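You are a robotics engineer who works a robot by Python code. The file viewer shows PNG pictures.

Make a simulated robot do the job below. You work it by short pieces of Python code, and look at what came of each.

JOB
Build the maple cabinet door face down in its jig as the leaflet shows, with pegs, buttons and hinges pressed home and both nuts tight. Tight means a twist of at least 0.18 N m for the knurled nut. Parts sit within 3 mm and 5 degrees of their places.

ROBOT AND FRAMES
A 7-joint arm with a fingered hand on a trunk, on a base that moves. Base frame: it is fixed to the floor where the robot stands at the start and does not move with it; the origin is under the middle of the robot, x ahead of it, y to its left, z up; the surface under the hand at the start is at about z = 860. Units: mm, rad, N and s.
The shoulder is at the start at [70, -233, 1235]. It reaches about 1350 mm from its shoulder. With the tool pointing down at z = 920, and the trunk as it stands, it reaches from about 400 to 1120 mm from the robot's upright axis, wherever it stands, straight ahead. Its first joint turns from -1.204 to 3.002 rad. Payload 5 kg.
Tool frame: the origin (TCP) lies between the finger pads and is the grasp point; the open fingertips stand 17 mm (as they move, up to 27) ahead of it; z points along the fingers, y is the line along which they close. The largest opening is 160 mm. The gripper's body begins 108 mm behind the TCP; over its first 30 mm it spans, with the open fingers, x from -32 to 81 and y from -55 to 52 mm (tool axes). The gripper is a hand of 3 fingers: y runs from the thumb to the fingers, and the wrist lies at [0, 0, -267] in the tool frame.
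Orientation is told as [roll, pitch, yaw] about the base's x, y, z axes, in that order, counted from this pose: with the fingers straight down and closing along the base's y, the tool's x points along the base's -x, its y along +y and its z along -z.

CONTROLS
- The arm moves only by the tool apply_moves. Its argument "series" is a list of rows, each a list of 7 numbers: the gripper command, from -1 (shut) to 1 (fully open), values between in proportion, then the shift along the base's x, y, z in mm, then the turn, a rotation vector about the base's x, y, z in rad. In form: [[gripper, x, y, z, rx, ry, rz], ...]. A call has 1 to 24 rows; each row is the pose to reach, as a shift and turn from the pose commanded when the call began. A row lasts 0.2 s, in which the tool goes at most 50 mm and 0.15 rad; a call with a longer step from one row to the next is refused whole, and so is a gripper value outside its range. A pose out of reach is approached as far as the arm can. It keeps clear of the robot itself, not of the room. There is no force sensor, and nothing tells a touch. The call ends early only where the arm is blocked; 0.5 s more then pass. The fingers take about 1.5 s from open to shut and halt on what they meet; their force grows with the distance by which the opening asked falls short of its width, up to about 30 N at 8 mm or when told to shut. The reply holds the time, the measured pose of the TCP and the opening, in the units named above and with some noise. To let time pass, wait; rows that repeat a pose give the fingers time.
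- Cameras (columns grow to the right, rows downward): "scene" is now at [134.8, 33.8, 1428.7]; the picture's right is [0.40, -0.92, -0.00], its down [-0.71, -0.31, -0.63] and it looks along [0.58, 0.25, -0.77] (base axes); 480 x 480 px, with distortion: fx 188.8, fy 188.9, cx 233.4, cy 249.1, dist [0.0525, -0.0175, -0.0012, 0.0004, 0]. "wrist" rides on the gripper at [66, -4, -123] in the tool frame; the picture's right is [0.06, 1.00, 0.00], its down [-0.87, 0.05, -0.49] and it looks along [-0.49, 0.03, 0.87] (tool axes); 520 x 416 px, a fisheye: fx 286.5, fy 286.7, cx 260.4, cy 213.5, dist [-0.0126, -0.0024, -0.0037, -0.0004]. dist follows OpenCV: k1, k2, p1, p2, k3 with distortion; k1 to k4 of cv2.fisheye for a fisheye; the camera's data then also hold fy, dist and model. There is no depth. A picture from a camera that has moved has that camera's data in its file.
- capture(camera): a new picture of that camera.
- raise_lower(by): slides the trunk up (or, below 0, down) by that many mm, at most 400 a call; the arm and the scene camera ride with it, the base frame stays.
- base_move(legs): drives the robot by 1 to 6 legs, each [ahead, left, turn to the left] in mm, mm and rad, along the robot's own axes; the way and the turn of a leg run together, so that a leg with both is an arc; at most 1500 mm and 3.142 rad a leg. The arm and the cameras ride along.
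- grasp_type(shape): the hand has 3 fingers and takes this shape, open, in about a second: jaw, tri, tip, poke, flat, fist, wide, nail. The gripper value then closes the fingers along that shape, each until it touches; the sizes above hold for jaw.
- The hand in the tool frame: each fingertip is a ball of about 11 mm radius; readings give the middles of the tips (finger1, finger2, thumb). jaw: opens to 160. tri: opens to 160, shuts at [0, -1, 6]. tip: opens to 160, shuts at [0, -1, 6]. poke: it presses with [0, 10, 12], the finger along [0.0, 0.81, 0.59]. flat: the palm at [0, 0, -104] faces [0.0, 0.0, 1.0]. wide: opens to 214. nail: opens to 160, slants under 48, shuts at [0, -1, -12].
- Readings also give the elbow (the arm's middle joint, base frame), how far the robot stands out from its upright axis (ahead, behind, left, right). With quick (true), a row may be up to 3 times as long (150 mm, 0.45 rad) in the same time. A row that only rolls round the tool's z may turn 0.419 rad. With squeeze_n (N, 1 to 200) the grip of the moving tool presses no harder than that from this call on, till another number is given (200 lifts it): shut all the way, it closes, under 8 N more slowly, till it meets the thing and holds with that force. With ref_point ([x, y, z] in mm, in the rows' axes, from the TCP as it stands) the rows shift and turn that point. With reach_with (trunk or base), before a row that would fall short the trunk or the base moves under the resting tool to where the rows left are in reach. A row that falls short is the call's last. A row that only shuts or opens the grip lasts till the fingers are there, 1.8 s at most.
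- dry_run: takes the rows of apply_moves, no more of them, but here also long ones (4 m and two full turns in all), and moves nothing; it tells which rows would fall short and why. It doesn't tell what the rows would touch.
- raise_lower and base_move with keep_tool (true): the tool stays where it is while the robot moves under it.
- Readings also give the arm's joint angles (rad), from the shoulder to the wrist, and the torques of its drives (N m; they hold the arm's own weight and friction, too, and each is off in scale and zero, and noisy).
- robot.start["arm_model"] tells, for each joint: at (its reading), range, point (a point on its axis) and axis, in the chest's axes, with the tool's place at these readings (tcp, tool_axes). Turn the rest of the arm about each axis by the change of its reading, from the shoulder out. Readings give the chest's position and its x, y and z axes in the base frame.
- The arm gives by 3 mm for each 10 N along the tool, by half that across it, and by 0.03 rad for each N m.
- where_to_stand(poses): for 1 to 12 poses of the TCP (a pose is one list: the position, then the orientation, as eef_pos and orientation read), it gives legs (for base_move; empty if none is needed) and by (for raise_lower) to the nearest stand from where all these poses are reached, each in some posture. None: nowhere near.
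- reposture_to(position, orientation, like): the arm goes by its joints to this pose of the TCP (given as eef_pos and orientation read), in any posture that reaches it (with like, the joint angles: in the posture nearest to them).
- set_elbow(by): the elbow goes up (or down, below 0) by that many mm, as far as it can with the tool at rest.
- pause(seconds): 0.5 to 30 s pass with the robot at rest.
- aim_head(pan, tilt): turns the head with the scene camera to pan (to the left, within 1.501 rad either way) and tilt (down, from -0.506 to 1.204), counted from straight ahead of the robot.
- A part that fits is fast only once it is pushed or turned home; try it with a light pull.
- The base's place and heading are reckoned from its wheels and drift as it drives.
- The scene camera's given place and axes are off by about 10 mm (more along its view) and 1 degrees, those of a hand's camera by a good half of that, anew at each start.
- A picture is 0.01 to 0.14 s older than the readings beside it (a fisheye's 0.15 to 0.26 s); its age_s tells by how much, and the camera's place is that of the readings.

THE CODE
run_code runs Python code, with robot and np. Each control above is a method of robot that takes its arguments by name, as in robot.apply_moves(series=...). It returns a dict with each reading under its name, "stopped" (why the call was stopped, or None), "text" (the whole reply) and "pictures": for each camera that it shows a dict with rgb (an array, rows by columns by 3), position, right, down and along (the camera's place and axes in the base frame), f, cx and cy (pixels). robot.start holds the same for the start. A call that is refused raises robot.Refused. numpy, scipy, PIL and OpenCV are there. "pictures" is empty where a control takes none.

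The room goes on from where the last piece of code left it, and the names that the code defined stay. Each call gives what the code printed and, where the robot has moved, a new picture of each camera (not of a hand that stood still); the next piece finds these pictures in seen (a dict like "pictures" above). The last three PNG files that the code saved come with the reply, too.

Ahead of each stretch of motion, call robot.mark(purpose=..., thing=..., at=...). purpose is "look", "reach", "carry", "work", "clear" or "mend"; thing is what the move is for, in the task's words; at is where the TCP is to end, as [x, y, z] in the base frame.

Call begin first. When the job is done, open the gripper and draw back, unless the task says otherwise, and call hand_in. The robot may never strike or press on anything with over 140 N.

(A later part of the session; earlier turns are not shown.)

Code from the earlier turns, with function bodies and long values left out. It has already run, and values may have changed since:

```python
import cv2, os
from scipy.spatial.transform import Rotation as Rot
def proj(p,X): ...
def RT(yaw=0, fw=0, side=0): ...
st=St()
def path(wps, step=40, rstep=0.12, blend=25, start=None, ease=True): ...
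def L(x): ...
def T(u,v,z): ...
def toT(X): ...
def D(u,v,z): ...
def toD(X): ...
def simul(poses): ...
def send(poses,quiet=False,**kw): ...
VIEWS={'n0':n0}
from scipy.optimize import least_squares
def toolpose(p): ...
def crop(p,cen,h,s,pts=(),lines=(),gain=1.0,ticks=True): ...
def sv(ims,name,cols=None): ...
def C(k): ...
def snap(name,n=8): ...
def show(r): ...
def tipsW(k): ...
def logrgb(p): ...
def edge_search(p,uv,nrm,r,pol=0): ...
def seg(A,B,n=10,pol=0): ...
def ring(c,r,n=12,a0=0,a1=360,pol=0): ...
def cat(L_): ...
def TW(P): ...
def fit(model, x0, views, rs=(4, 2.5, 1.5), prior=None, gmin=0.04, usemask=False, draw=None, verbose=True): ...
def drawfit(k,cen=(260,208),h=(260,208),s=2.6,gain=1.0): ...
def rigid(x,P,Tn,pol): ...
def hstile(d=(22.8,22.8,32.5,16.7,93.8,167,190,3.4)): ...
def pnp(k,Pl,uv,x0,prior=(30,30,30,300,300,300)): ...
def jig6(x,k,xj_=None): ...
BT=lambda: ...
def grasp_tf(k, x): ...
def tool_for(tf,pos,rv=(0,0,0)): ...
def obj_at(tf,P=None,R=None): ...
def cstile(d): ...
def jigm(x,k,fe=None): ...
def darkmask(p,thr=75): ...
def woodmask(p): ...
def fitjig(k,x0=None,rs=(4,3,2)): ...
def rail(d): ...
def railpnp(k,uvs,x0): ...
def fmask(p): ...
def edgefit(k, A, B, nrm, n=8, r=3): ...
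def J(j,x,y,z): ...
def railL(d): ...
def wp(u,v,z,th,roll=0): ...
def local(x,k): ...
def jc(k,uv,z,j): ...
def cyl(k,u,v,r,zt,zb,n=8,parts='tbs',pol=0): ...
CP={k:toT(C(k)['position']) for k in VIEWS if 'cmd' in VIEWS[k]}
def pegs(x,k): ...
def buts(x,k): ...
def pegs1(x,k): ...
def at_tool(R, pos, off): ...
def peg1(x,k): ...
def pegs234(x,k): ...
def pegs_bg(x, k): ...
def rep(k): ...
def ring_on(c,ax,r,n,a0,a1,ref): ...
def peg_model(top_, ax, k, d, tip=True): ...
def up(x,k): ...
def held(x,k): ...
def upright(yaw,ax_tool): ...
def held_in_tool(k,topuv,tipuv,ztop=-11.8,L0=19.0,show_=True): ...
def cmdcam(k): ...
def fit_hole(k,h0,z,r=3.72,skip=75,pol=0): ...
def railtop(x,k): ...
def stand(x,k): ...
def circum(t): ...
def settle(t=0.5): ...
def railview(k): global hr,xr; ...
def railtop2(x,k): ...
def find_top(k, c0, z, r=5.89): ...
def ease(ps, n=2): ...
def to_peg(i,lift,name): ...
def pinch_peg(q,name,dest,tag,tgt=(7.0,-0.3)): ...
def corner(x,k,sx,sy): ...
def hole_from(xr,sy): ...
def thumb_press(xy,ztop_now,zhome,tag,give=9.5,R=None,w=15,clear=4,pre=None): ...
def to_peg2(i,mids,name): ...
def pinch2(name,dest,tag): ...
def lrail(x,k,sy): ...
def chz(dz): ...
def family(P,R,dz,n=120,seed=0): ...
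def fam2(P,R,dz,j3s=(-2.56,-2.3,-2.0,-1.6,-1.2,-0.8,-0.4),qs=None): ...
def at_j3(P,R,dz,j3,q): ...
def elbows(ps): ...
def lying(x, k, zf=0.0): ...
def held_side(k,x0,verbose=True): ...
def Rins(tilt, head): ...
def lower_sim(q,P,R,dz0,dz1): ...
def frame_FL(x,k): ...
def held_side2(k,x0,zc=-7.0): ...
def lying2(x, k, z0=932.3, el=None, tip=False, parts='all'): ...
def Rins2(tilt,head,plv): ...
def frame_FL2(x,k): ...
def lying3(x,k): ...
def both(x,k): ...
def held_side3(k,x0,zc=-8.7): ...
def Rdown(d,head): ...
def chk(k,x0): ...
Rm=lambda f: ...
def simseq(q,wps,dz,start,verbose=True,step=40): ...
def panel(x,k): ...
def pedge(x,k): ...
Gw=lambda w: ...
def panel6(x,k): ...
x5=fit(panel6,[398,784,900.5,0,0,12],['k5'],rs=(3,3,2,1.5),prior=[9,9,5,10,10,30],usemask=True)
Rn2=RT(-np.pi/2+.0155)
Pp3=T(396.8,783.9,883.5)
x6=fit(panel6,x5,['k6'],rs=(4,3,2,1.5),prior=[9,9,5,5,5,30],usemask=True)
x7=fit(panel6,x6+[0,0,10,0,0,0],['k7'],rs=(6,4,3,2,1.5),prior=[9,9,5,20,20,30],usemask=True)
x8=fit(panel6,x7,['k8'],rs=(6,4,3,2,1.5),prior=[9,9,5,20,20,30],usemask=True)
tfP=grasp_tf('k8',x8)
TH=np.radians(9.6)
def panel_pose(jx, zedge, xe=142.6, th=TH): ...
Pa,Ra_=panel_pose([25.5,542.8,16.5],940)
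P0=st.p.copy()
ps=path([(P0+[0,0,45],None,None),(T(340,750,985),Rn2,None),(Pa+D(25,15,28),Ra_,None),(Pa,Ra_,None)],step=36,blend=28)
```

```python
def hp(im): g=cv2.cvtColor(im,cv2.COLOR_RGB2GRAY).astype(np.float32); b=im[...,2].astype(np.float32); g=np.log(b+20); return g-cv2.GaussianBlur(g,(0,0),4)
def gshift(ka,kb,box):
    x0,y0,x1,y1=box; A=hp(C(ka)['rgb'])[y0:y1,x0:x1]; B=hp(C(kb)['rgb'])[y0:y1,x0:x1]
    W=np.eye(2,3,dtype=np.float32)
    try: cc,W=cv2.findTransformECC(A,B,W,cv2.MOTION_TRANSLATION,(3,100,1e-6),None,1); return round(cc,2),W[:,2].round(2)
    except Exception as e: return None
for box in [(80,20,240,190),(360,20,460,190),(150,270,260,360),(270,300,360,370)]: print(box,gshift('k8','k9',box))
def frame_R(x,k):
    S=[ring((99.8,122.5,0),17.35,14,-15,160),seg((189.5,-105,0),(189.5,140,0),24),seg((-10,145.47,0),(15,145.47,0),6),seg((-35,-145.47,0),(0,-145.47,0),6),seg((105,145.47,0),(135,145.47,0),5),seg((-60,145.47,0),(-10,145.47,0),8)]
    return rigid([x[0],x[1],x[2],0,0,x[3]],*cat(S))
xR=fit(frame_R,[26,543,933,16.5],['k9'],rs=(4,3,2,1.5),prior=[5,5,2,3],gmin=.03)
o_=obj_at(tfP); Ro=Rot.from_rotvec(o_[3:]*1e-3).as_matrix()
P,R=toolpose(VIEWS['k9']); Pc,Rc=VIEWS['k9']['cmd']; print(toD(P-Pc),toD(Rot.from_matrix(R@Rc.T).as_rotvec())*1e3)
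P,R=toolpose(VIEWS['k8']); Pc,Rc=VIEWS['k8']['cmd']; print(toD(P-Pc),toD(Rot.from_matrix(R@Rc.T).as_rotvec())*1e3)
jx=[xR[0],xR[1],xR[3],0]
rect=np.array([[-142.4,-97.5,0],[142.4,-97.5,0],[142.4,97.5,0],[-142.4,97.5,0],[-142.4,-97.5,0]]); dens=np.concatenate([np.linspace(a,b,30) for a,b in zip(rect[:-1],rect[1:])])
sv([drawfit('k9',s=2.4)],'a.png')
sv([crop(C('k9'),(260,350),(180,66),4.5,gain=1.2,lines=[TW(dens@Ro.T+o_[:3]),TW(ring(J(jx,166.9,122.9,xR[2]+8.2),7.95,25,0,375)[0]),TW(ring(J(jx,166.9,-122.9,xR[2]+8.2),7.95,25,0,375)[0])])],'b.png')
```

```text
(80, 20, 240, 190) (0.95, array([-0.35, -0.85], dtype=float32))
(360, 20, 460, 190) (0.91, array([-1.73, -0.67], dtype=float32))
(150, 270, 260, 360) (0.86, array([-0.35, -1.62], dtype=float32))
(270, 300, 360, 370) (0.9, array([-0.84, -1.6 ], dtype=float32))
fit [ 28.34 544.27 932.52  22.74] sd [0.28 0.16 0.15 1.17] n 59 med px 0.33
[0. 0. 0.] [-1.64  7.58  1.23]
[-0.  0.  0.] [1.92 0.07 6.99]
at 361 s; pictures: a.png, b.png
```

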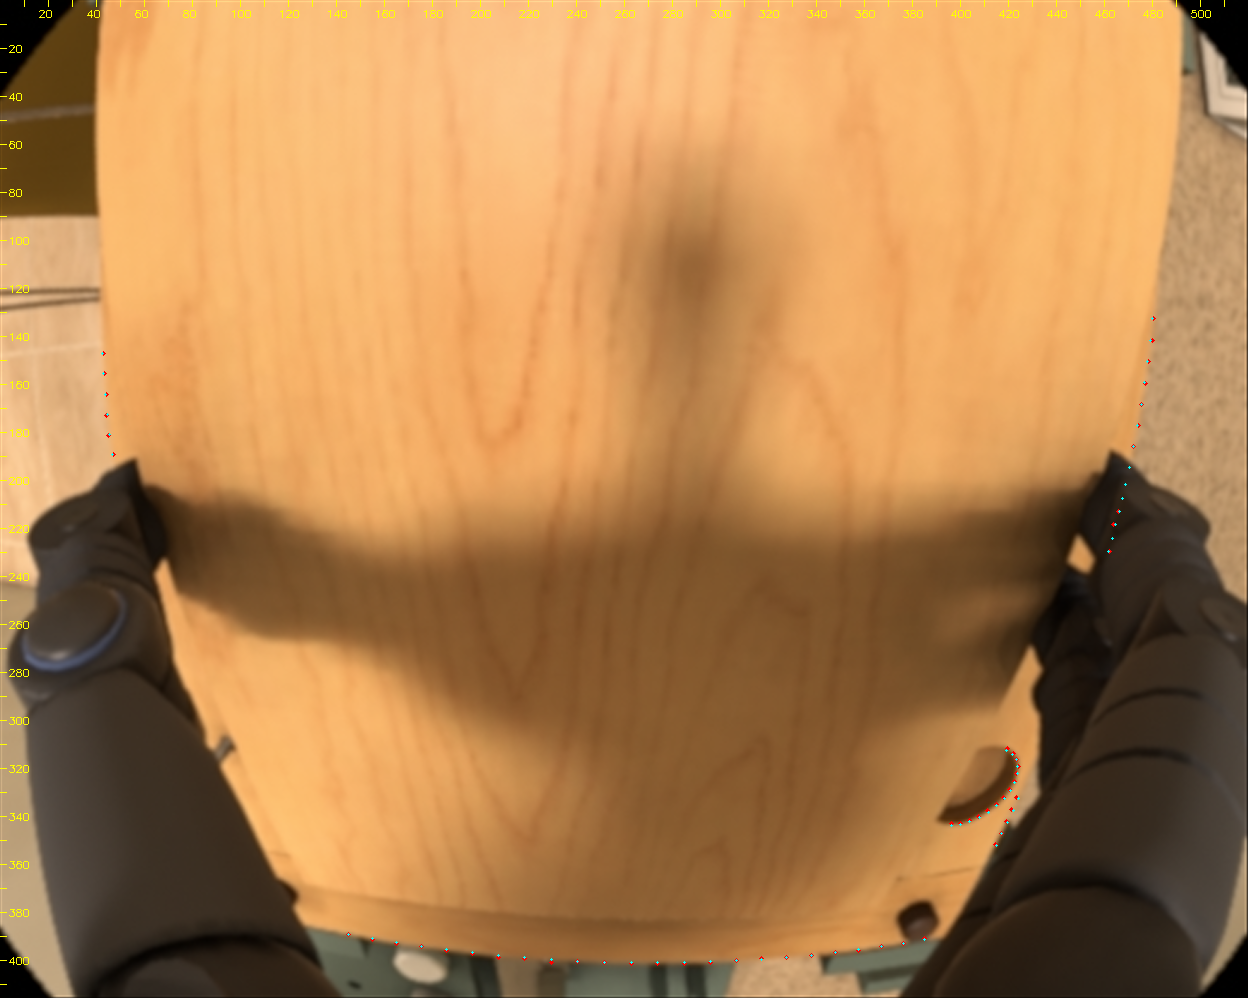

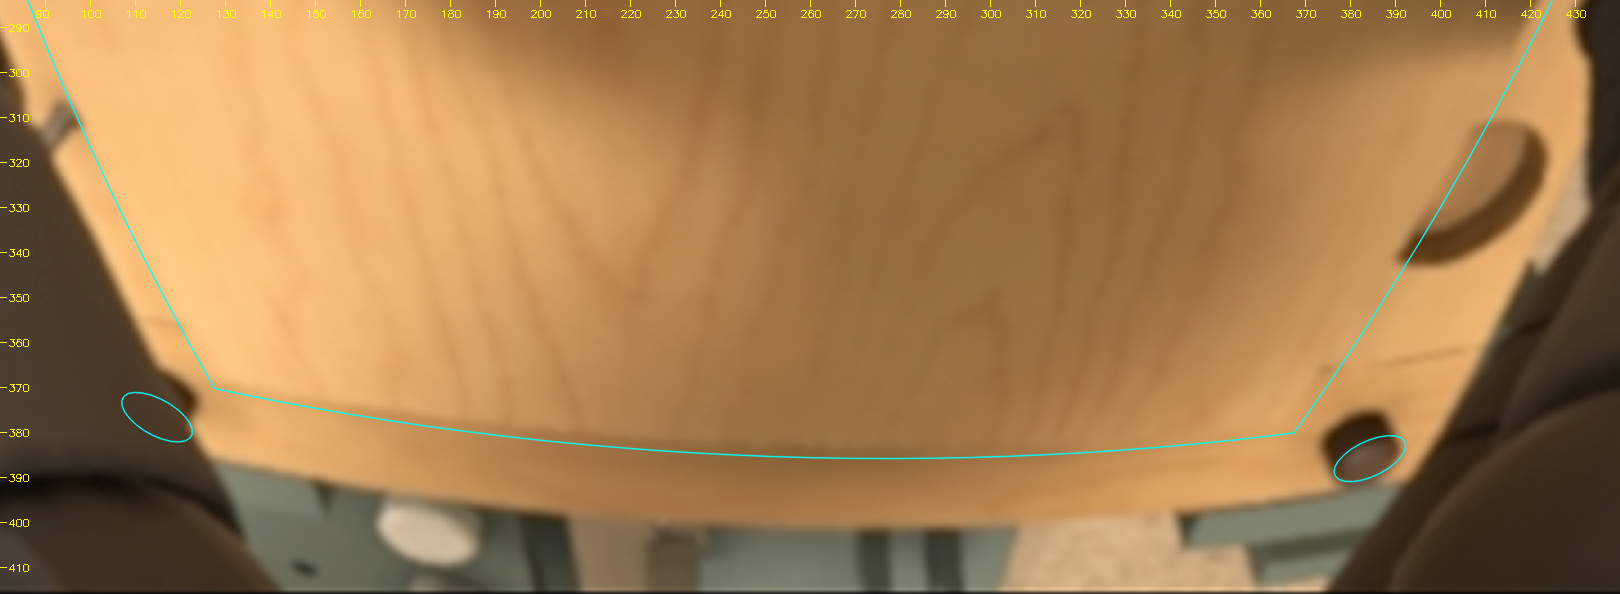

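```python
from scipy.ndimage import map_coordinates
def grain_pose(ka,xa,kb,xb0):
    pa,pb=C(ka),C(kb); A=cv2.GaussianBlur(hp(pa['rgb']),(0,0),.8); B=cv2.GaussianBlur(hp(pb['rgb']),(0,0),.8)
    X,Y=np.meshgrid(np.arange(-100,132,1.5),np.arange(-86,86,.75)); Pl=np.stack([X.ravel(),Y.ravel(),0*X.ravel()],1)
    W=lambda x: TW(Pl@Rot.from_rotvec(np.array(x[3:])*1e-3).as_matrix().T+x[:3])
    ua=proj(pa,W(xa)); ok=(ua[:,1]>8)&(ua[:,1]<408)&(np.hypot(ua[:,0]-260,ua[:,1]-213)<280); Pl=Pl[ok]; ua=ua[ok]
    a=map_coordinates(A,ua.T[::-1],order=1)
    def res(x): return (map_coordinates(B,proj(pb,W(x)).T[::-1],order=1)-a)/.006
    s=least_squares(res,xb0,loss='cauchy',diff_step=None,x_scale=[1,1,1,10,10,10],method='trf',jac=lambda x:np.stack([(res(x+e)-res(x-e))/(2*e.sum()) for e in np.diag([.1,.1,.1,1,1,1])],1))
    print('grain',s.x.round(2),'med',np.median(np.abs(s.fun)).round(2),'rms a',(a.std()/.006).round(2)); return s.x
def obj_cam(ka,xa,kb):
    Pa_,Ra=toolpose(VIEWS[ka]); Pb,Rb=toolpose(VIEWS[kb]); Ro=BT()@Rot.from_rotvec(np.array(xa[3:])*1e-3).as_matrix()
    return np.r_[toT(Pb+Rb@Ra.T@(T(*xa[:3])-Pa_)),Rot.from_matrix(BT().T@Rb@Ra.T@Ro).as_rotvec()*1e3]
x90=obj_cam('k8',x8,'k9'); print(x90.round(2))
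x9=grain_pose('k8',x8,'k9',x90)
def frame_R2(x,k):
    S=[ring((99.8,122.5,0),17.35,14,-15,160),seg((189.5,-105,0),(189.5,112,0),20),seg((-38,-145.47,0),(-2,-145.47,0),6),seg((-60,145.47,0),(-10,145.47,0),8),seg((112,145.47,0),(130,145.47,0),4)]
    P_,T_,pol=rigid([x[0],x[1],x[2],0,0,x[3]],*cat(S))
    c=J([x[0],x[1],x[3],0],166.9,122.9,x[2])
    return cat([(P_,T_,pol),cyl(CP[k],c[0],c[1],7.95,c[2]+8.2,c[2],6,'bs')])
xR=fit(frame_R2,[27,543.5,932.6,17.5],['k9'],rs=(3,2,1.5),prior=[5,5,2,3],gmin=.03)
def rel(x,xR):
    Ro=Rot.from_rotvec(x[3:]*1e-3).as_matrix(); Rf_=Rot.from_rotvec([0,0,xR[3]*1e-3]).as_matrix()
    for c in ([142.4,97.5,-9],[142.4,-97.5,-9],[-142.4,97.5,-9],[-142.4,-97.5,-9]): print(c,(Rf_.T@(x[:3]+Ro@c-xR[:3])).round(2))
rel(x9,xR)
Ro=Rot.from_rotvec(x9[3:]*1e-3).as_matrix()
sv([crop(C('k9'),(260,350),(180,66),4.5,gain=1.2,lines=[TW(dens@Ro.T+x9[:3])]),drawfit('k9',(260,350),(180,66),4.5)],'b.png',cols=1)
```

```text
[ 29.31 542.93 972.61  -5.6  175.07  10.76]
grain [ 29.11 542.59 971.69  -8.66 178.23  11.12] med 0.58 rms a 2.73
fit [ 28.59 544.34 932.51  20.05] sd [0.24 0.11 0.12 0.88] n 60 med px 0.28
[142.4, 97.5, -9] [139.83  94.33   4.33]
[142.4, -97.5, -9] [ 138.23 -100.65    5.82]
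[-142.4, 97.5, -9] [-140.44   97.02   54.83]
[-142.4, -97.5, -9] [-142.05  -97.96   56.32]
at 361 s; pictures: b.png
```

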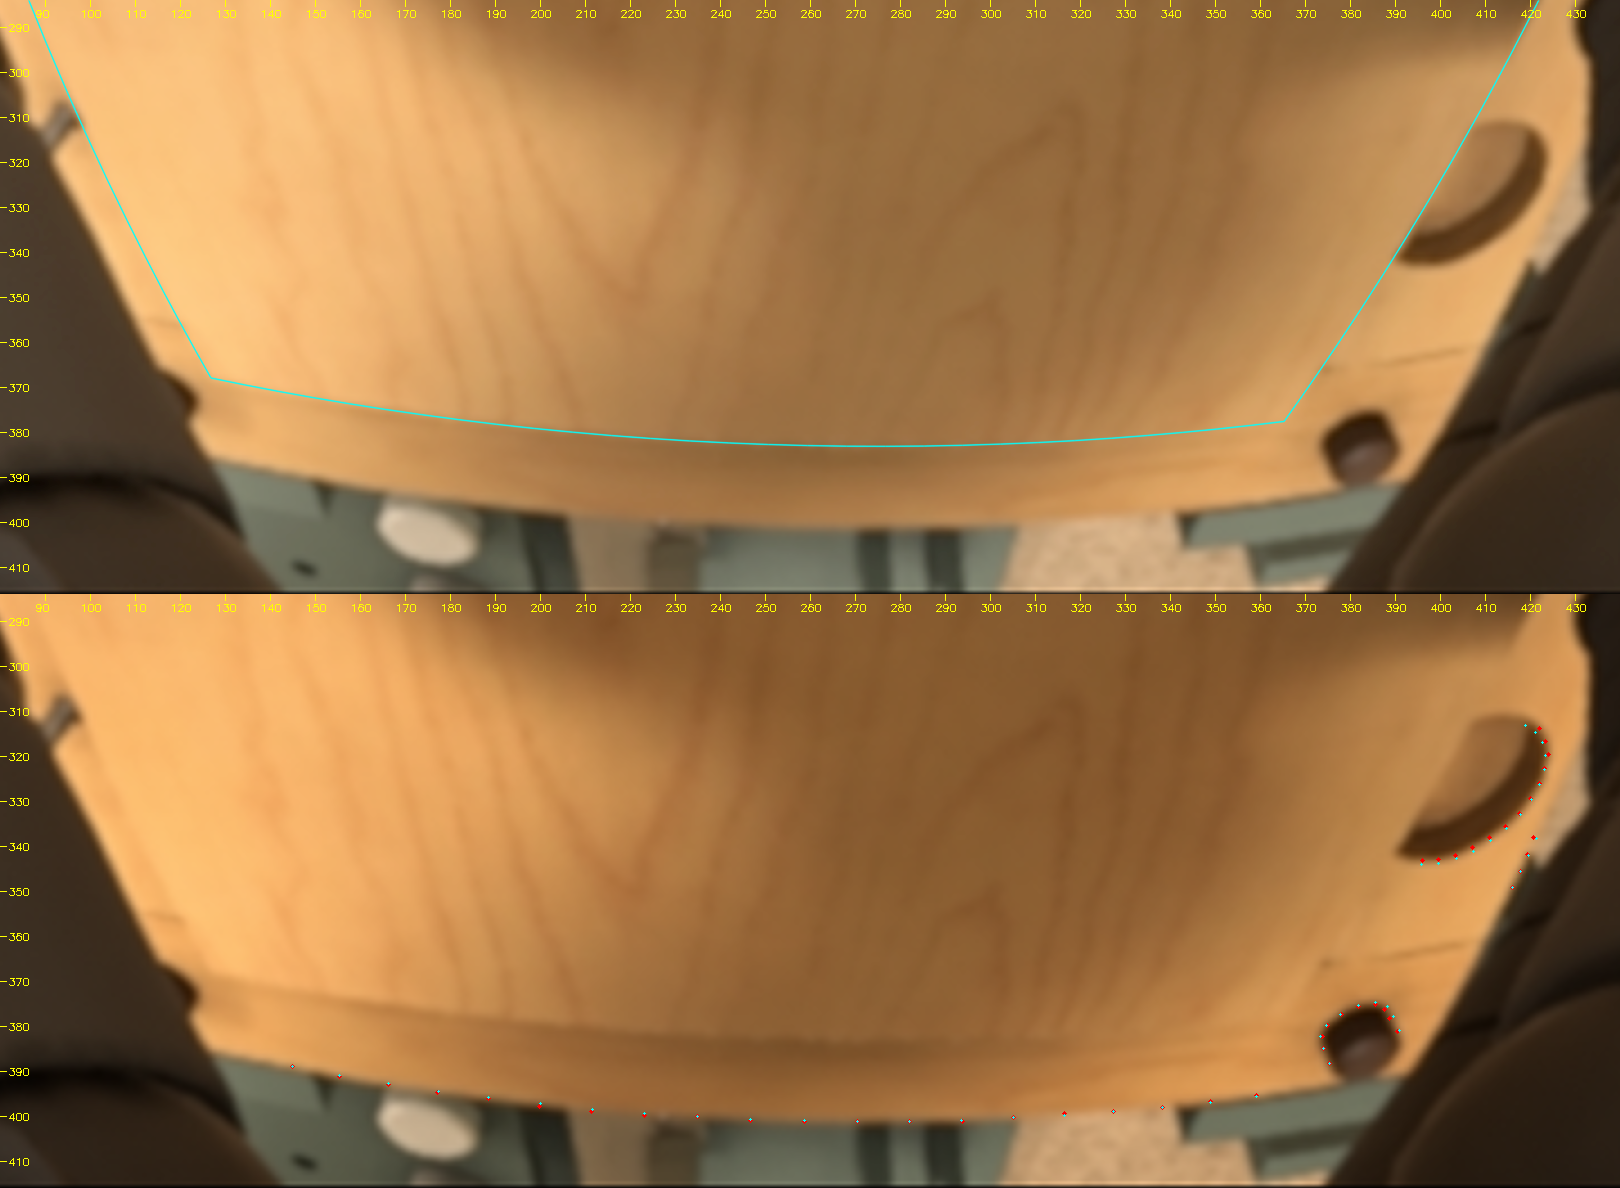

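```python
def move_obj(xo,dpos,drot):
    c=T(*xo[:3]); Rd=Rot.from_rotvec(D(*drot)*1e-3).as_matrix(); return c+D(*dpos)+Rd@(st.p-c),Rd@st.R
Pb,Rb=move_obj(x9,(3.3,1.85,-3.0),(6.5,0,7.5))
send([(Pb,Rb,st.g)],quiet=True); show(settle()); p=snap('k10'); CP['k10']=toT(C('k10')['position'])
x10=grain_pose('k8',x8,'k10',obj_cam('k9',x9,'k10'))
xR2=fit(frame_R2,xR,['k10'],rs=(3,2,1.5),prior=[5,5,2,3],gmin=.03); rel(x10,xR2)
Ro=Rot.from_rotvec(x10[3:]*1e-3).as_matrix()
jx=[xR2[0],xR2[1],xR2[3],0]; rec=np.array([J(jx,a*144.4/142.4,b*100/97.5,xR2[2]) for a,b,_ in dens])
sv([crop(C('k10'),(260,350),(180,66),4.5,gain=1.2,lines=[TW(dens@Ro.T+x10[:3]),TW(rec)]),drawfit('k10',(260,350),(180,66),4.5)],'b.png',cols=1)
```

```text
t 362.2 cmd [ 31.46 544.96 953.96] read-cmd [-1.8 -0.2  1.1] fk-cmd [  -4.7   -5.2 -364.1] rot [-1.  3.  3.] w 200.3 elb 419.0 q [ 1.56  0.46 -1.87  1.9  -1.15 -0.02  2.54] tq [52.92, 1.04, 21.61, 2.63, 0.67, 0.4, 0.15]
k10 cam-cmd [-2.53 -1.41  0.56] read-cmd [-1.8  -0.24  1.14] fk-cmd [  -4.74   -5.22 -364.14] tips [[14.4, 107.7, -6.2], [-15.2, 108.0, -6.3], [-0.9, -109.6, -6.6]] w 200.3
grain [ 32.34 544.43 968.64  -2.59 170.3   20.89] med 0.58 rms a 2.73
fit [ 28.53 543.69 932.34  21.13] sd [0.24 0.11 0.12 0.81] n 60 med px 0.23
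[142.4, 97.5, -9] [142.65  98.11   3.22]
[142.4, -97.5, -9] [142.63 -96.89   3.37]
[-142.4, 97.5, -9] [-138.03   98.19   51.49]
[-142.4, -97.5, -9] [-138.05  -96.81   51.65]
at 362 s; pictures: scene, wrist, b.png
```

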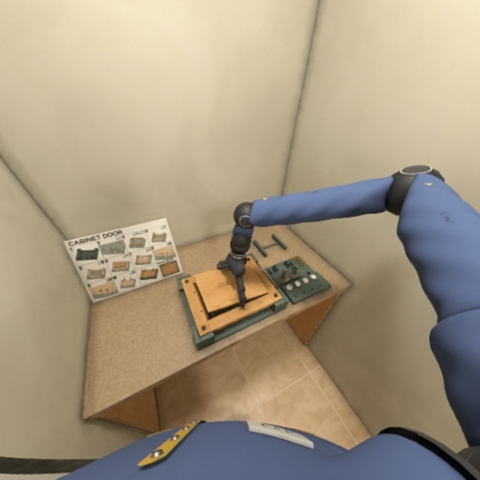

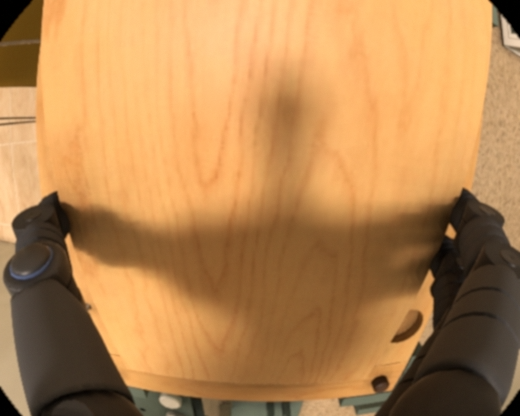

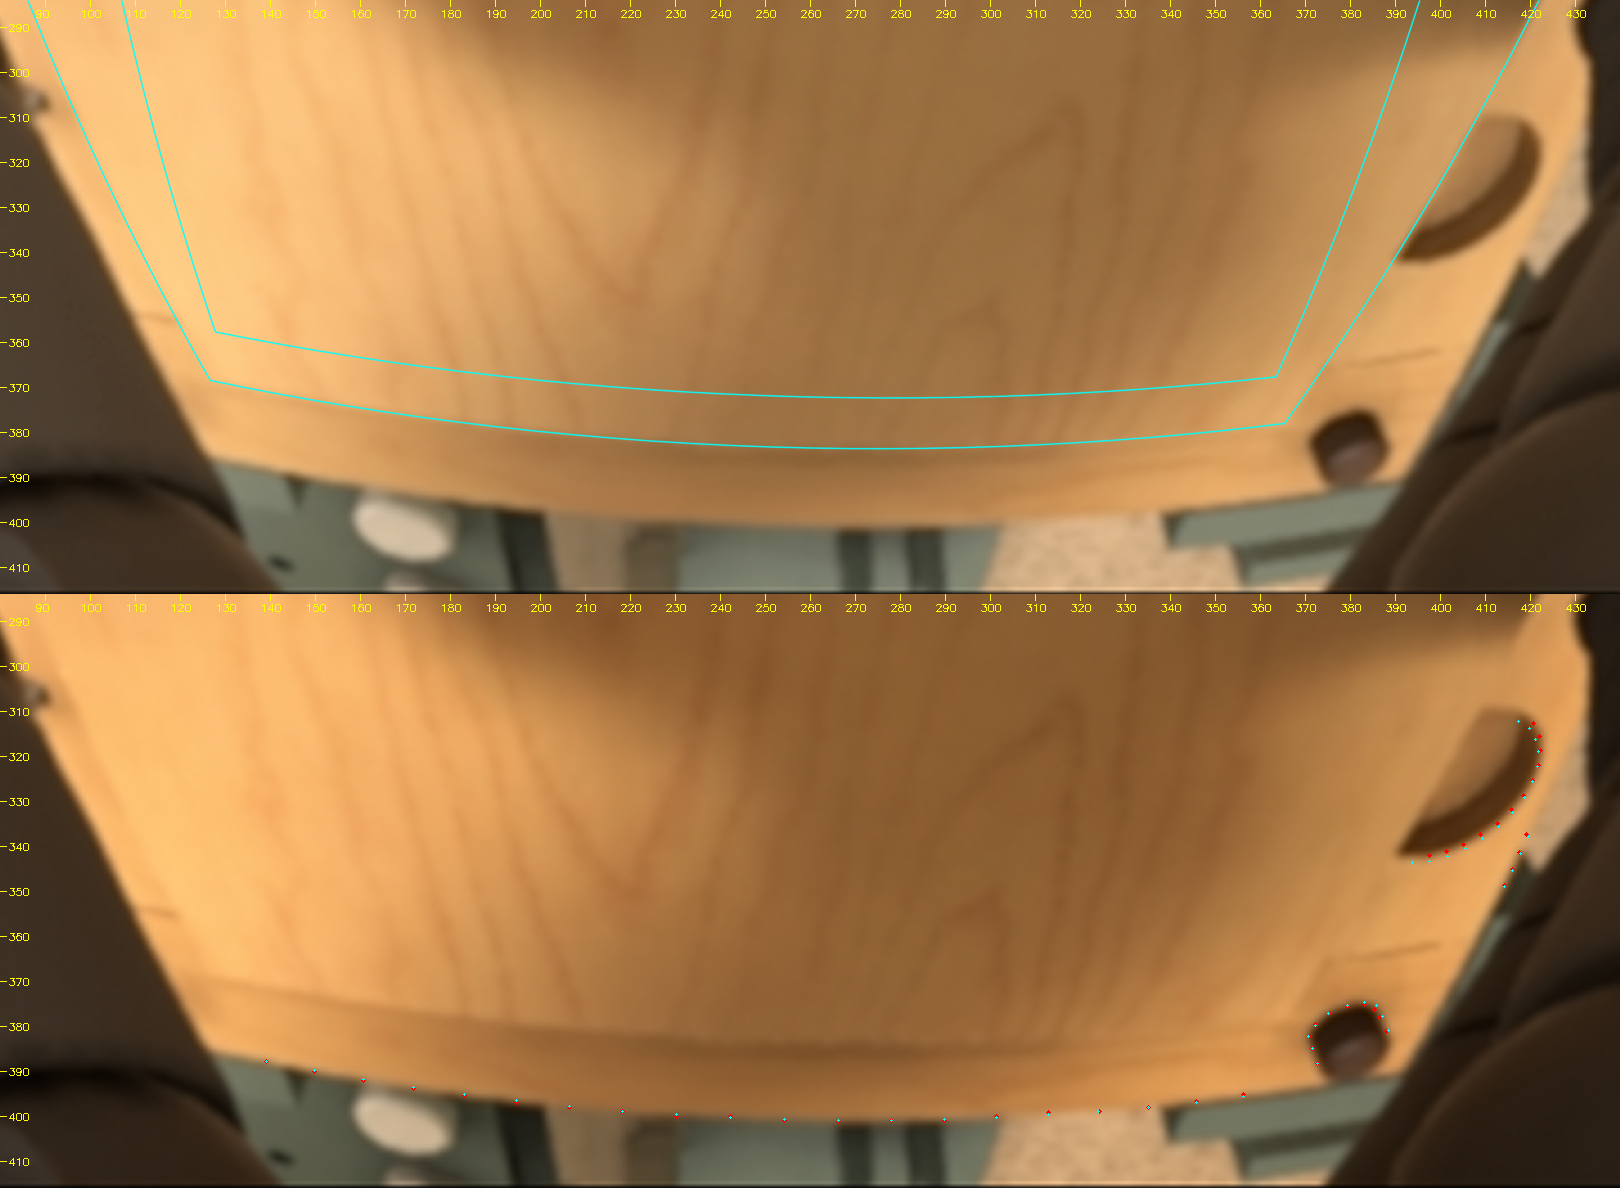

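```python
P0=st.p.copy()
send([(P0+D(0,-.4,-4.5),Rb,st.g),(P0+D(0,-.4,-9),Rb,st.g),(P0+D(0,-.4,-12.8),Rb,st.g)],quiet=True); show(settle()); p=snap('k11'); CP['k11']=toT(C('k11')['position'])
x11=grain_pose('k8',x8,'k11',obj_cam('k10',x10,'k11'))
def frame_R3(x,k):
    S=[ring((99.8,122.5,0),17.35,14,-30,100),seg((189.5,-85,0),(189.5,100,0),20),seg((-38,-145.47,0),(-2,-145.47,0),6),seg((-60,145.47,0),(-10,145.47,0),8)]
    P_,T_,pol=rigid([x[0],x[1],x[2],0,0,x[3]],*cat(S))
    c=J([x[0],x[1],x[3],0],166.9,122.9,x[2])
    return cat([(P_,T_,pol),cyl(CP[k],c[0],c[1],7.95,c[2]+8.2,c[2],6,'bs')])
xR3=fit(frame_R3,xR2,['k11'],rs=(4,3,2,1.5),prior=[5,5,2,3],gmin=.03); rel(x11,xR3)
print(tipsW('k11')-[0,0,xR3[2]])
sv([crop(C('k11'),(260,350),(180,66),4.5,gain=1.2),drawfit('k11',s=2)],'b.png',cols=1)
```

```text
t 363.5 cmd [ 31.46 544.56 941.16] read-cmd [-1.2  0.9  0.8] fk-cmd [  -4.6   -2.9 -362.9] rot [-1.  3.  3.] w 200.3 elb 417.0 q [ 1.54  0.45 -1.87  1.89 -1.14 -0.03  2.53] tq [51.68, 1.17, 21.35, 2.67, 0.74, 0.52, 0.23]
k11 cam-cmd [-1.84 -1.11  0.78] read-cmd [-1.22  0.9   0.84] fk-cmd [  -4.58   -2.86 -362.87] tips [[15.1, 106.5, -6.0], [-15.2, 108.0, -6.3], [-0.3, -109.1, -6.7]] w 200.3
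grain [ 32.24 544.03 954.57  -4.4   72.16  20.29] med 0.61 rms a 2.73
fit [ 27.21 542.63 932.49  19.17] sd [0.28 0.11 0.11 0.98] n 58 med px 0.5
[142.4, 97.5, -9] [146.31  98.91   2.47]
[142.4, -97.5, -9] [146.56 -96.08   3.19]
[-142.4, 97.5, -9] [-137.75   98.63   23.02]
[-142.4, -97.5, -9] [-137.5   -96.37   23.73]
[[ 14.66 650.57  17.96]
 [ 44.51 652.94  13.07]
 [ 35.93 435.5   14.43]]
at 364 s; pictures: scene, wrist, b.png
```

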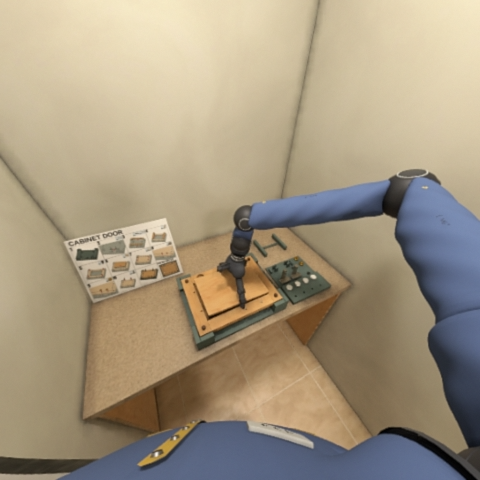

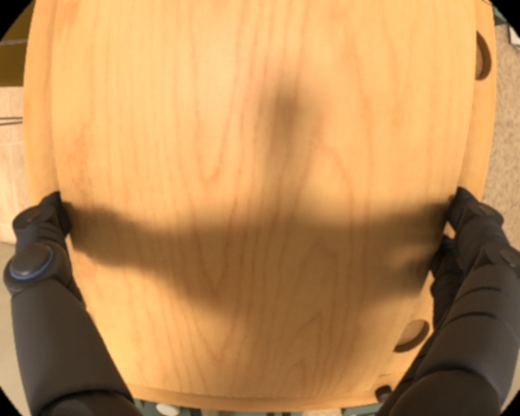

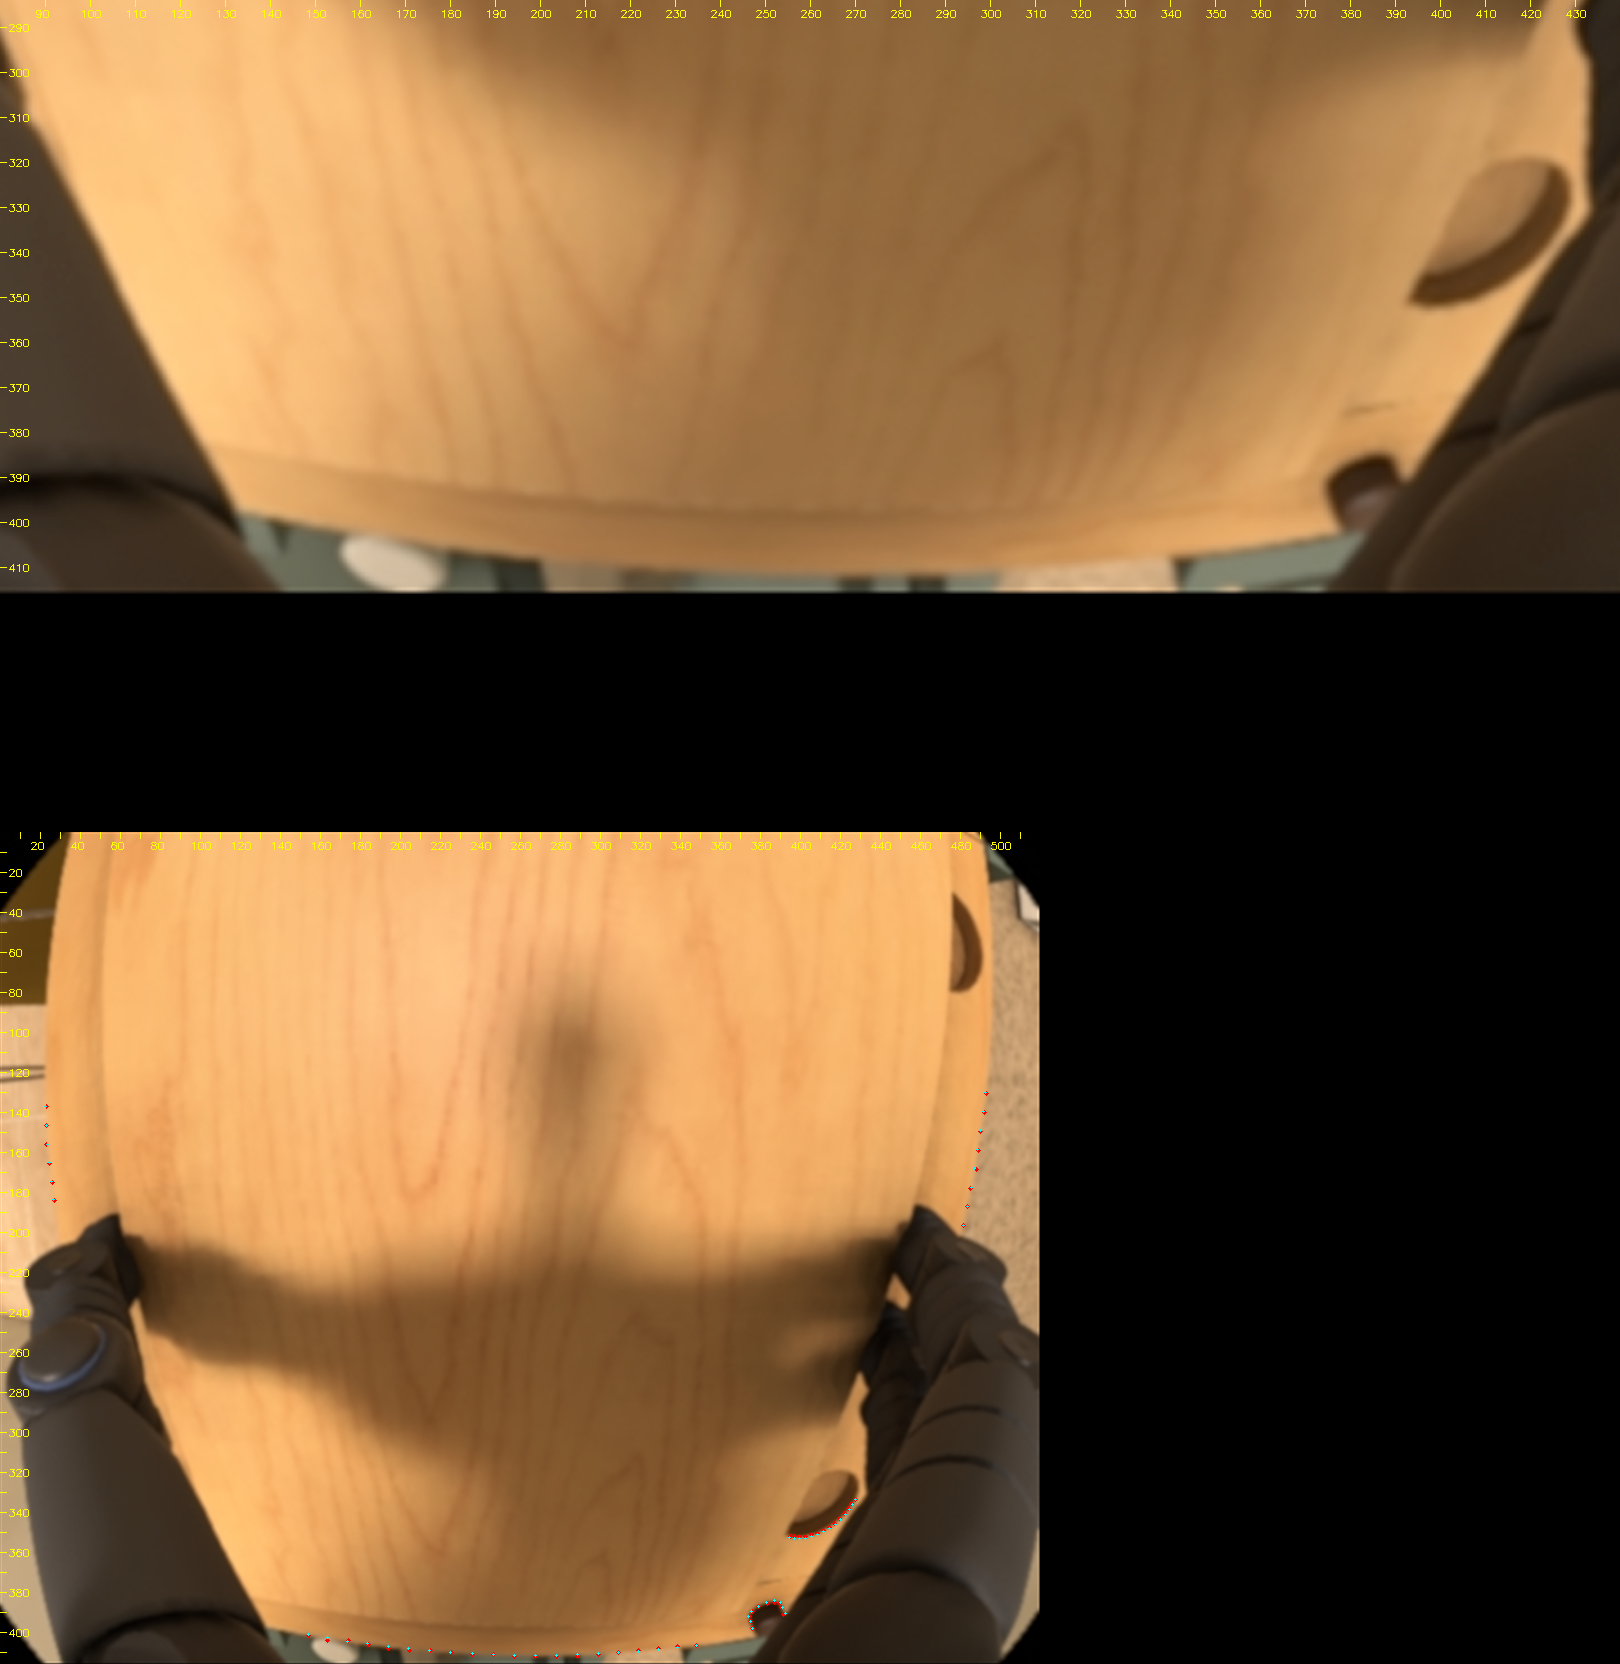

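```python
def frame_R4(x,k):
    S=[ring((99.8,122.5,0),17.35,14,-20,130),ring((-99.8,122.5,0),17.35,12,20,160),seg((189.5,-85,0),(189.5,100,0),20),seg((-130,-145.47,0),(-2,-145.47,0),14),seg((-120,145.47,0),(-10,145.47,0),14)]
    P_,T_,pol=rigid(x,*cat(S))
    c=rigid(x,np.array([[166.9,122.9,0]]),np.zeros((1,3)),0)[0][0]
    return cat([(P_,T_,pol),cyl(CP[k],c[0],c[1],7.95,c[2]+8.2,c[2],6,'bs')])
xq=fit(frame_R4,[27,542.8,932.6,0,0,17.5],['k11'],rs=(4,3,2,1.5),prior=[5,5,3,6,6,4],gmin=.03)
a=drawfit('k11',s=2.2)
def panelE(x,k):
    Lh,Wh=284.8/2,195.05/2
    S=[seg((-110,-Wh,0),(-20,-Wh,0),14),seg((-110,Wh,0),(-20,Wh,0),14),seg((Lh,-80,0),(Lh,60,0),16),seg((60,Wh,0),(110,Wh,0),6)]
    return rigid(x,*cat(S))
xe=fit(panelE,x11,['k11'],rs=(2.5,2,1.5),prior=[3,3,1,5,5,5],gmin=.012)
def rel6(x,xq):
    Ro=Rot.from_rotvec(x[3:]*1e-3).as_matrix(); Rf_=Rot.from_rotvec(xq[3:]*1e-3).as_matrix()
    for c in ([142.4,97.5,-9],[142.4,-97.5,-9],[-142.4,97.5,-9],[-142.4,-97.5,-9]): print(c,(Rf_.T@(x[:3]+Ro@c-xq[:3])).round(2))
rel6(x11,xq); rel6(xe,xq)
sv([a,drawfit('k11',s=2.2)],'b.png')
```

```text
fit [ 23.77 543.   933.19  -5.59  -8.14   8.39] sd [0.36 0.18 0.09 1.67 1.19 1.7 ] n 80 med px 0.26
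fit [ 32.64 543.96 954.54  -1.25  73.26  22.13] sd [0.59 0.24 0.15 2.77 1.54 1.38] n 46 med px 0.18
[142.4, 97.5, -9] [148.68 100.08   1.13]
[142.4, -97.5, -9] [151.03 -94.91   0.72]
[-142.4, 97.5, -9] [-135.18   96.61   23.96]
[-142.4, -97.5, -9] [-132.83  -98.37   23.56]
[142.4, 97.5, -9] [148.89 100.3    1.26]
[142.4, -97.5, -9] [151.57 -94.68   0.23]
[-142.4, 97.5, -9] [-134.94   96.27   24.39]
[-142.4, -97.5, -9] [-132.26  -98.7    23.36]
at 364 s; pictures: none, as the robot has not moved
```

View /workdir/runs/start0/b.png

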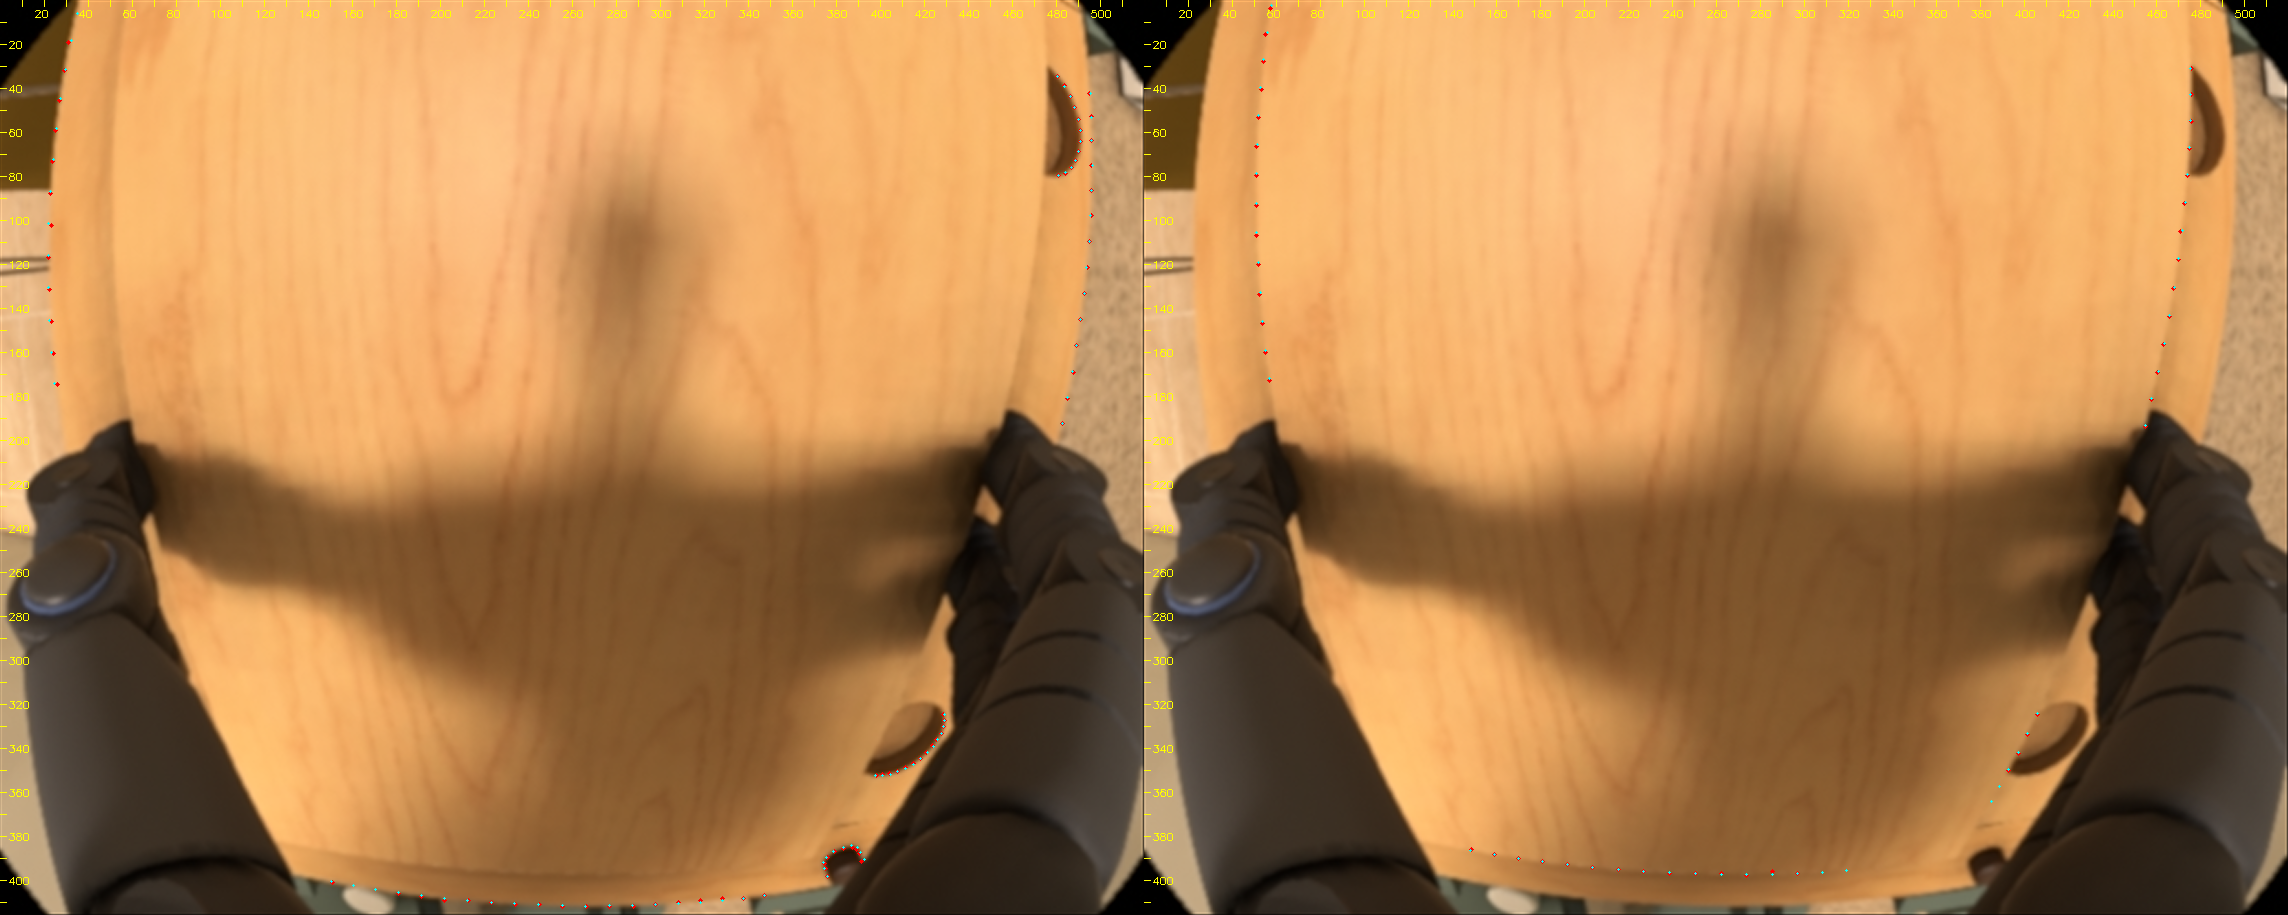

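```python
robot.mark(purpose='mend',thing='panel',at=L(st.p+D(-6,0,0)))
xo=np.r_[x11[:2]+[0,0],x11[2]-8,0,0,0]
P1,R1=move_obj(xo,(-4.5,-.2,.4),(0,0,-4))
P2,R2=move_obj(xo,(-7.8,-.45,.4),(0,0,-7))
P3,R3=move_obj(xo,(-7.2,-.45,.5),(0,45,-7))
P4,R4=move_obj(xo,(-6.2,-.45,.6),(0,90,-7))
send([(P1,R1,st.g),(P2,R2,st.g),(P3,R3,st.g),(P4,R4,st.g)],quiet=True); show(settle()); p=snap('k12'); CP['k12']=toT(C('k12')['position'])
x12=grain_pose('k8',x8,'k12',obj_cam('k11',x11,'k12'))
xq2=fit(frame_R4,xq,['k12'],rs=(4,3,2,1.5),prior=[5,5,3,6,6,4],gmin=.03); rel6(x12,xq2)
print(tipsW('k12')-[0,0,xq2[2]])
sv([drawfit('k12',s=2.4)],'c.png')
```

```text
t 365.1 cmd [ 24.78 544.12 941.86] read-cmd [-3.3  1.3 -0.1] fk-cmd [  -6.9   -3.2 -363.7] rot [2. 0. 2.] w 200.2 elb 427.0 q [ 1.51  0.49 -1.84  1.89 -1.09  0.    2.49] tq [51.76, 1.43, 21.36, 2.43, 1.04, 0.66, 0.19]
k12 cam-cmd [-3.11 -0.71 -0.44] read-cmd [-3.27  1.26 -0.06] fk-cmd [  -6.9    -3.22 -363.65] tips [[15.1, 106.5, -6.0], [-15.2, 108.0, -6.3], [-0.3, -109.1, -6.7]] w 200.2
grain [ 26.69 543.48 954.39  -5.03 136.22  13.32] med 0.63 rms a 2.73
fit [ 27.16 542.95 933.52  -1.99   0.53  20.75] sd [0.33 0.23 0.12 2.04 1.47 1.49] n 59 med px 0.2
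[142.4, 97.5, -9] [140.09  96.93  -7.52]
[142.4, -97.5, -9] [138.7  -98.06  -7.11]
[-142.4, 97.5, -9] [-142.08   99.03   31.01]
[-142.4, -97.5, -9] [-143.48  -95.97   31.42]
[[  9.65 650.22  19.33]
 [ 38.98 652.38  11.87]
 [ 28.92 435.01  13.38]]
at 365 s; pictures: scene, wrist, c.png
```

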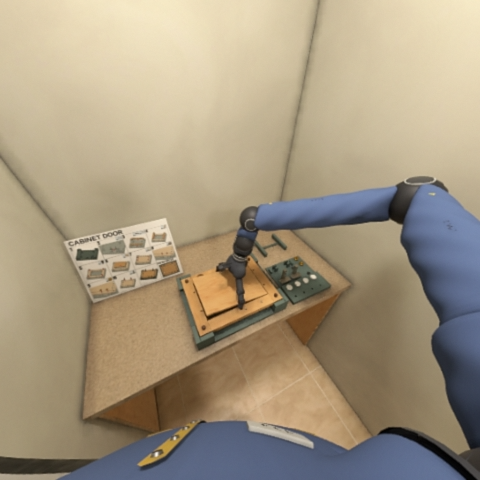

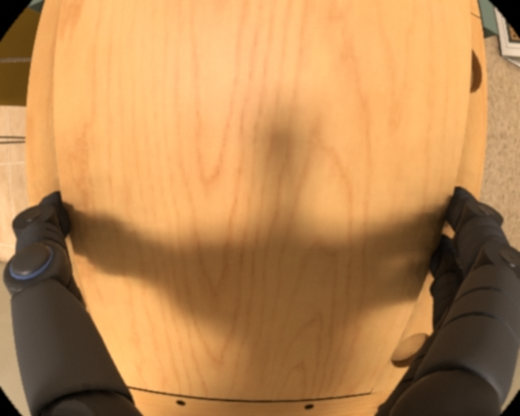

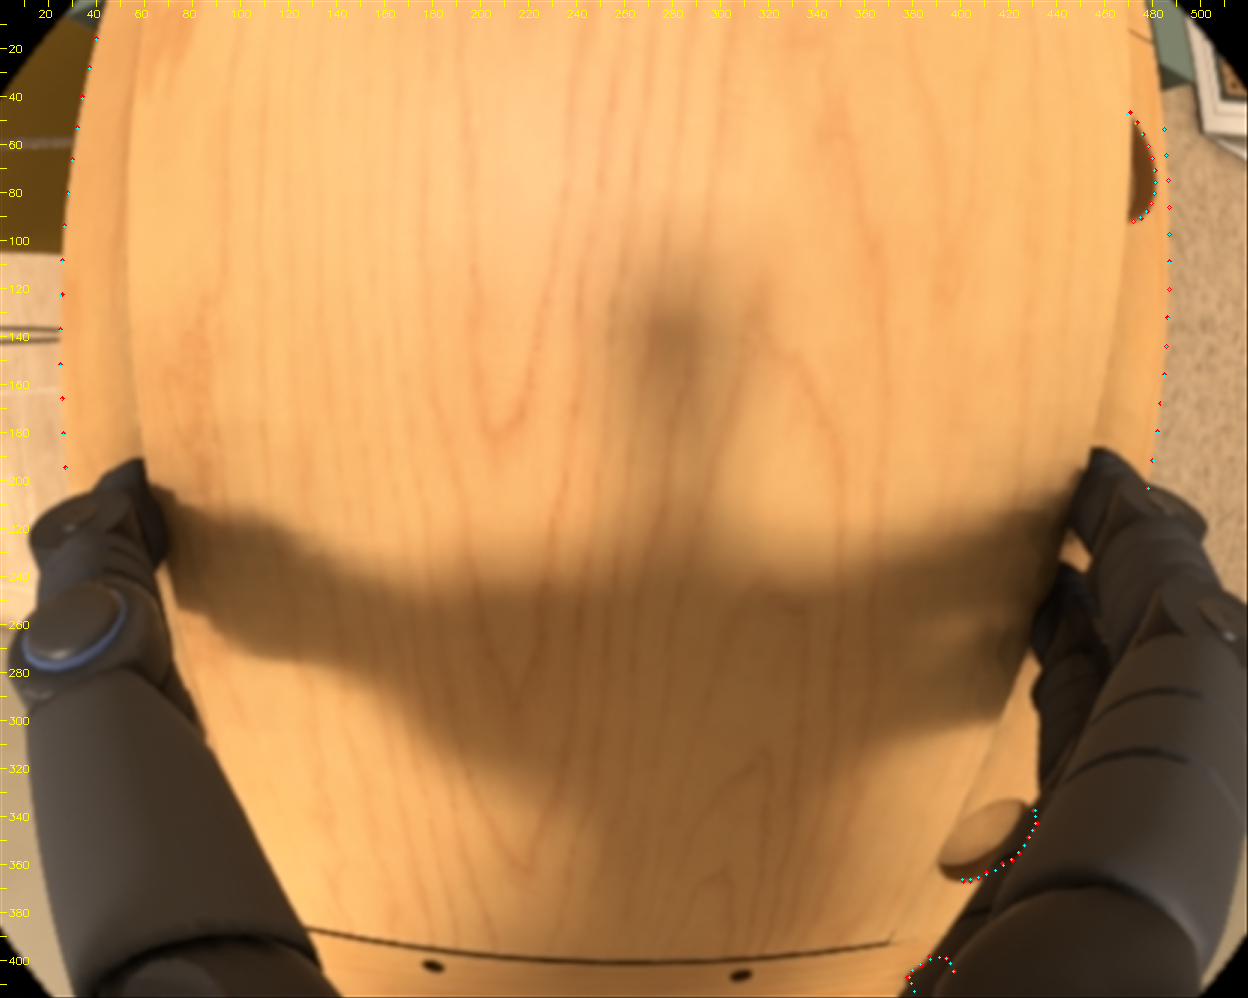

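```python
def frame_R5(x,k):
    S=[ring((99.8,122.5,0),17.35,14,-60,70),ring((-99.8,122.5,0),17.35,10,30,150),ring((152.3,50.1,0),3.52,12),ring((152.3,-50.1,0),3.52,12),seg((-130,-145.47,0),(-2,-145.47,0),14),seg((-120,145.47,0),(-10,145.47,0),14)]
    return rigid(x,*cat(S))
xq2=fit(frame_R5,xq2,['k12'],rs=(3,2,1.5),prior=[5,5,3,6,6,4],gmin=.03); rel6(x12,xq2)
a=drawfit('k12',(250,390),(140,26),6)
Rq=Rot.from_rotvec(xq2[3:]*1e-3).as_matrix(); g=C('k12')['rgb'].astype(float).mean(2)
for y0 in (-85,-70,-30,0,30,70,90):
    xs_=np.arange(134,156,.25); pr=np.zeros_like(xs_)
    for y in np.arange(y0-6,y0+6,.5):
        uv=proj(C('k12'),TW(np.stack([xs_,0*xs_+y,0*xs_],1)@Rq.T+xq2[:3])); pr+=map_coordinates(g,uv.T[::-1],order=1)/24
    base=np.linspace(pr[:8].mean(),pr[-8:].mean(),len(pr)); dip=np.clip(1-pr/base,0,1); print(y0,'centre',((dip**2*xs_).sum()/(dip**2).sum()).round(2),'area',(dip.sum()*.25).round(2),'min',dip.max().round(2))
sv([a],'d.png')
```

```text
fit [ 27.18 542.22 933.82   1.43  -3.27  18.28] sd [0.2  0.15 0.08 1.39 0.83 0.95] n 72 med px 0.25
[142.4, 97.5, -9] [139.81  97.98  -8.69]
[142.4, -97.5, -9] [138.9  -97.01  -7.61]
[-142.4, 97.5, -9] [-142.22   99.51   30.92]
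[-142.4, -97.5, -9] [-143.12  -95.48   32.  ]
-85 centre 143.53 area 1.73 min 0.47
-70 centre 143.48 area 1.91 min 0.49
-30 centre 143.4 area 1.88 min 0.5
0 centre 143.37 area 2.22 min 0.5
30 centre 143.05 area 1.83 min 0.46
70 centre 142.79 area 1.6 min 0.44
90 centre 142.8 area 1.69 min 0.42
at 365 s; pictures: d.png
```

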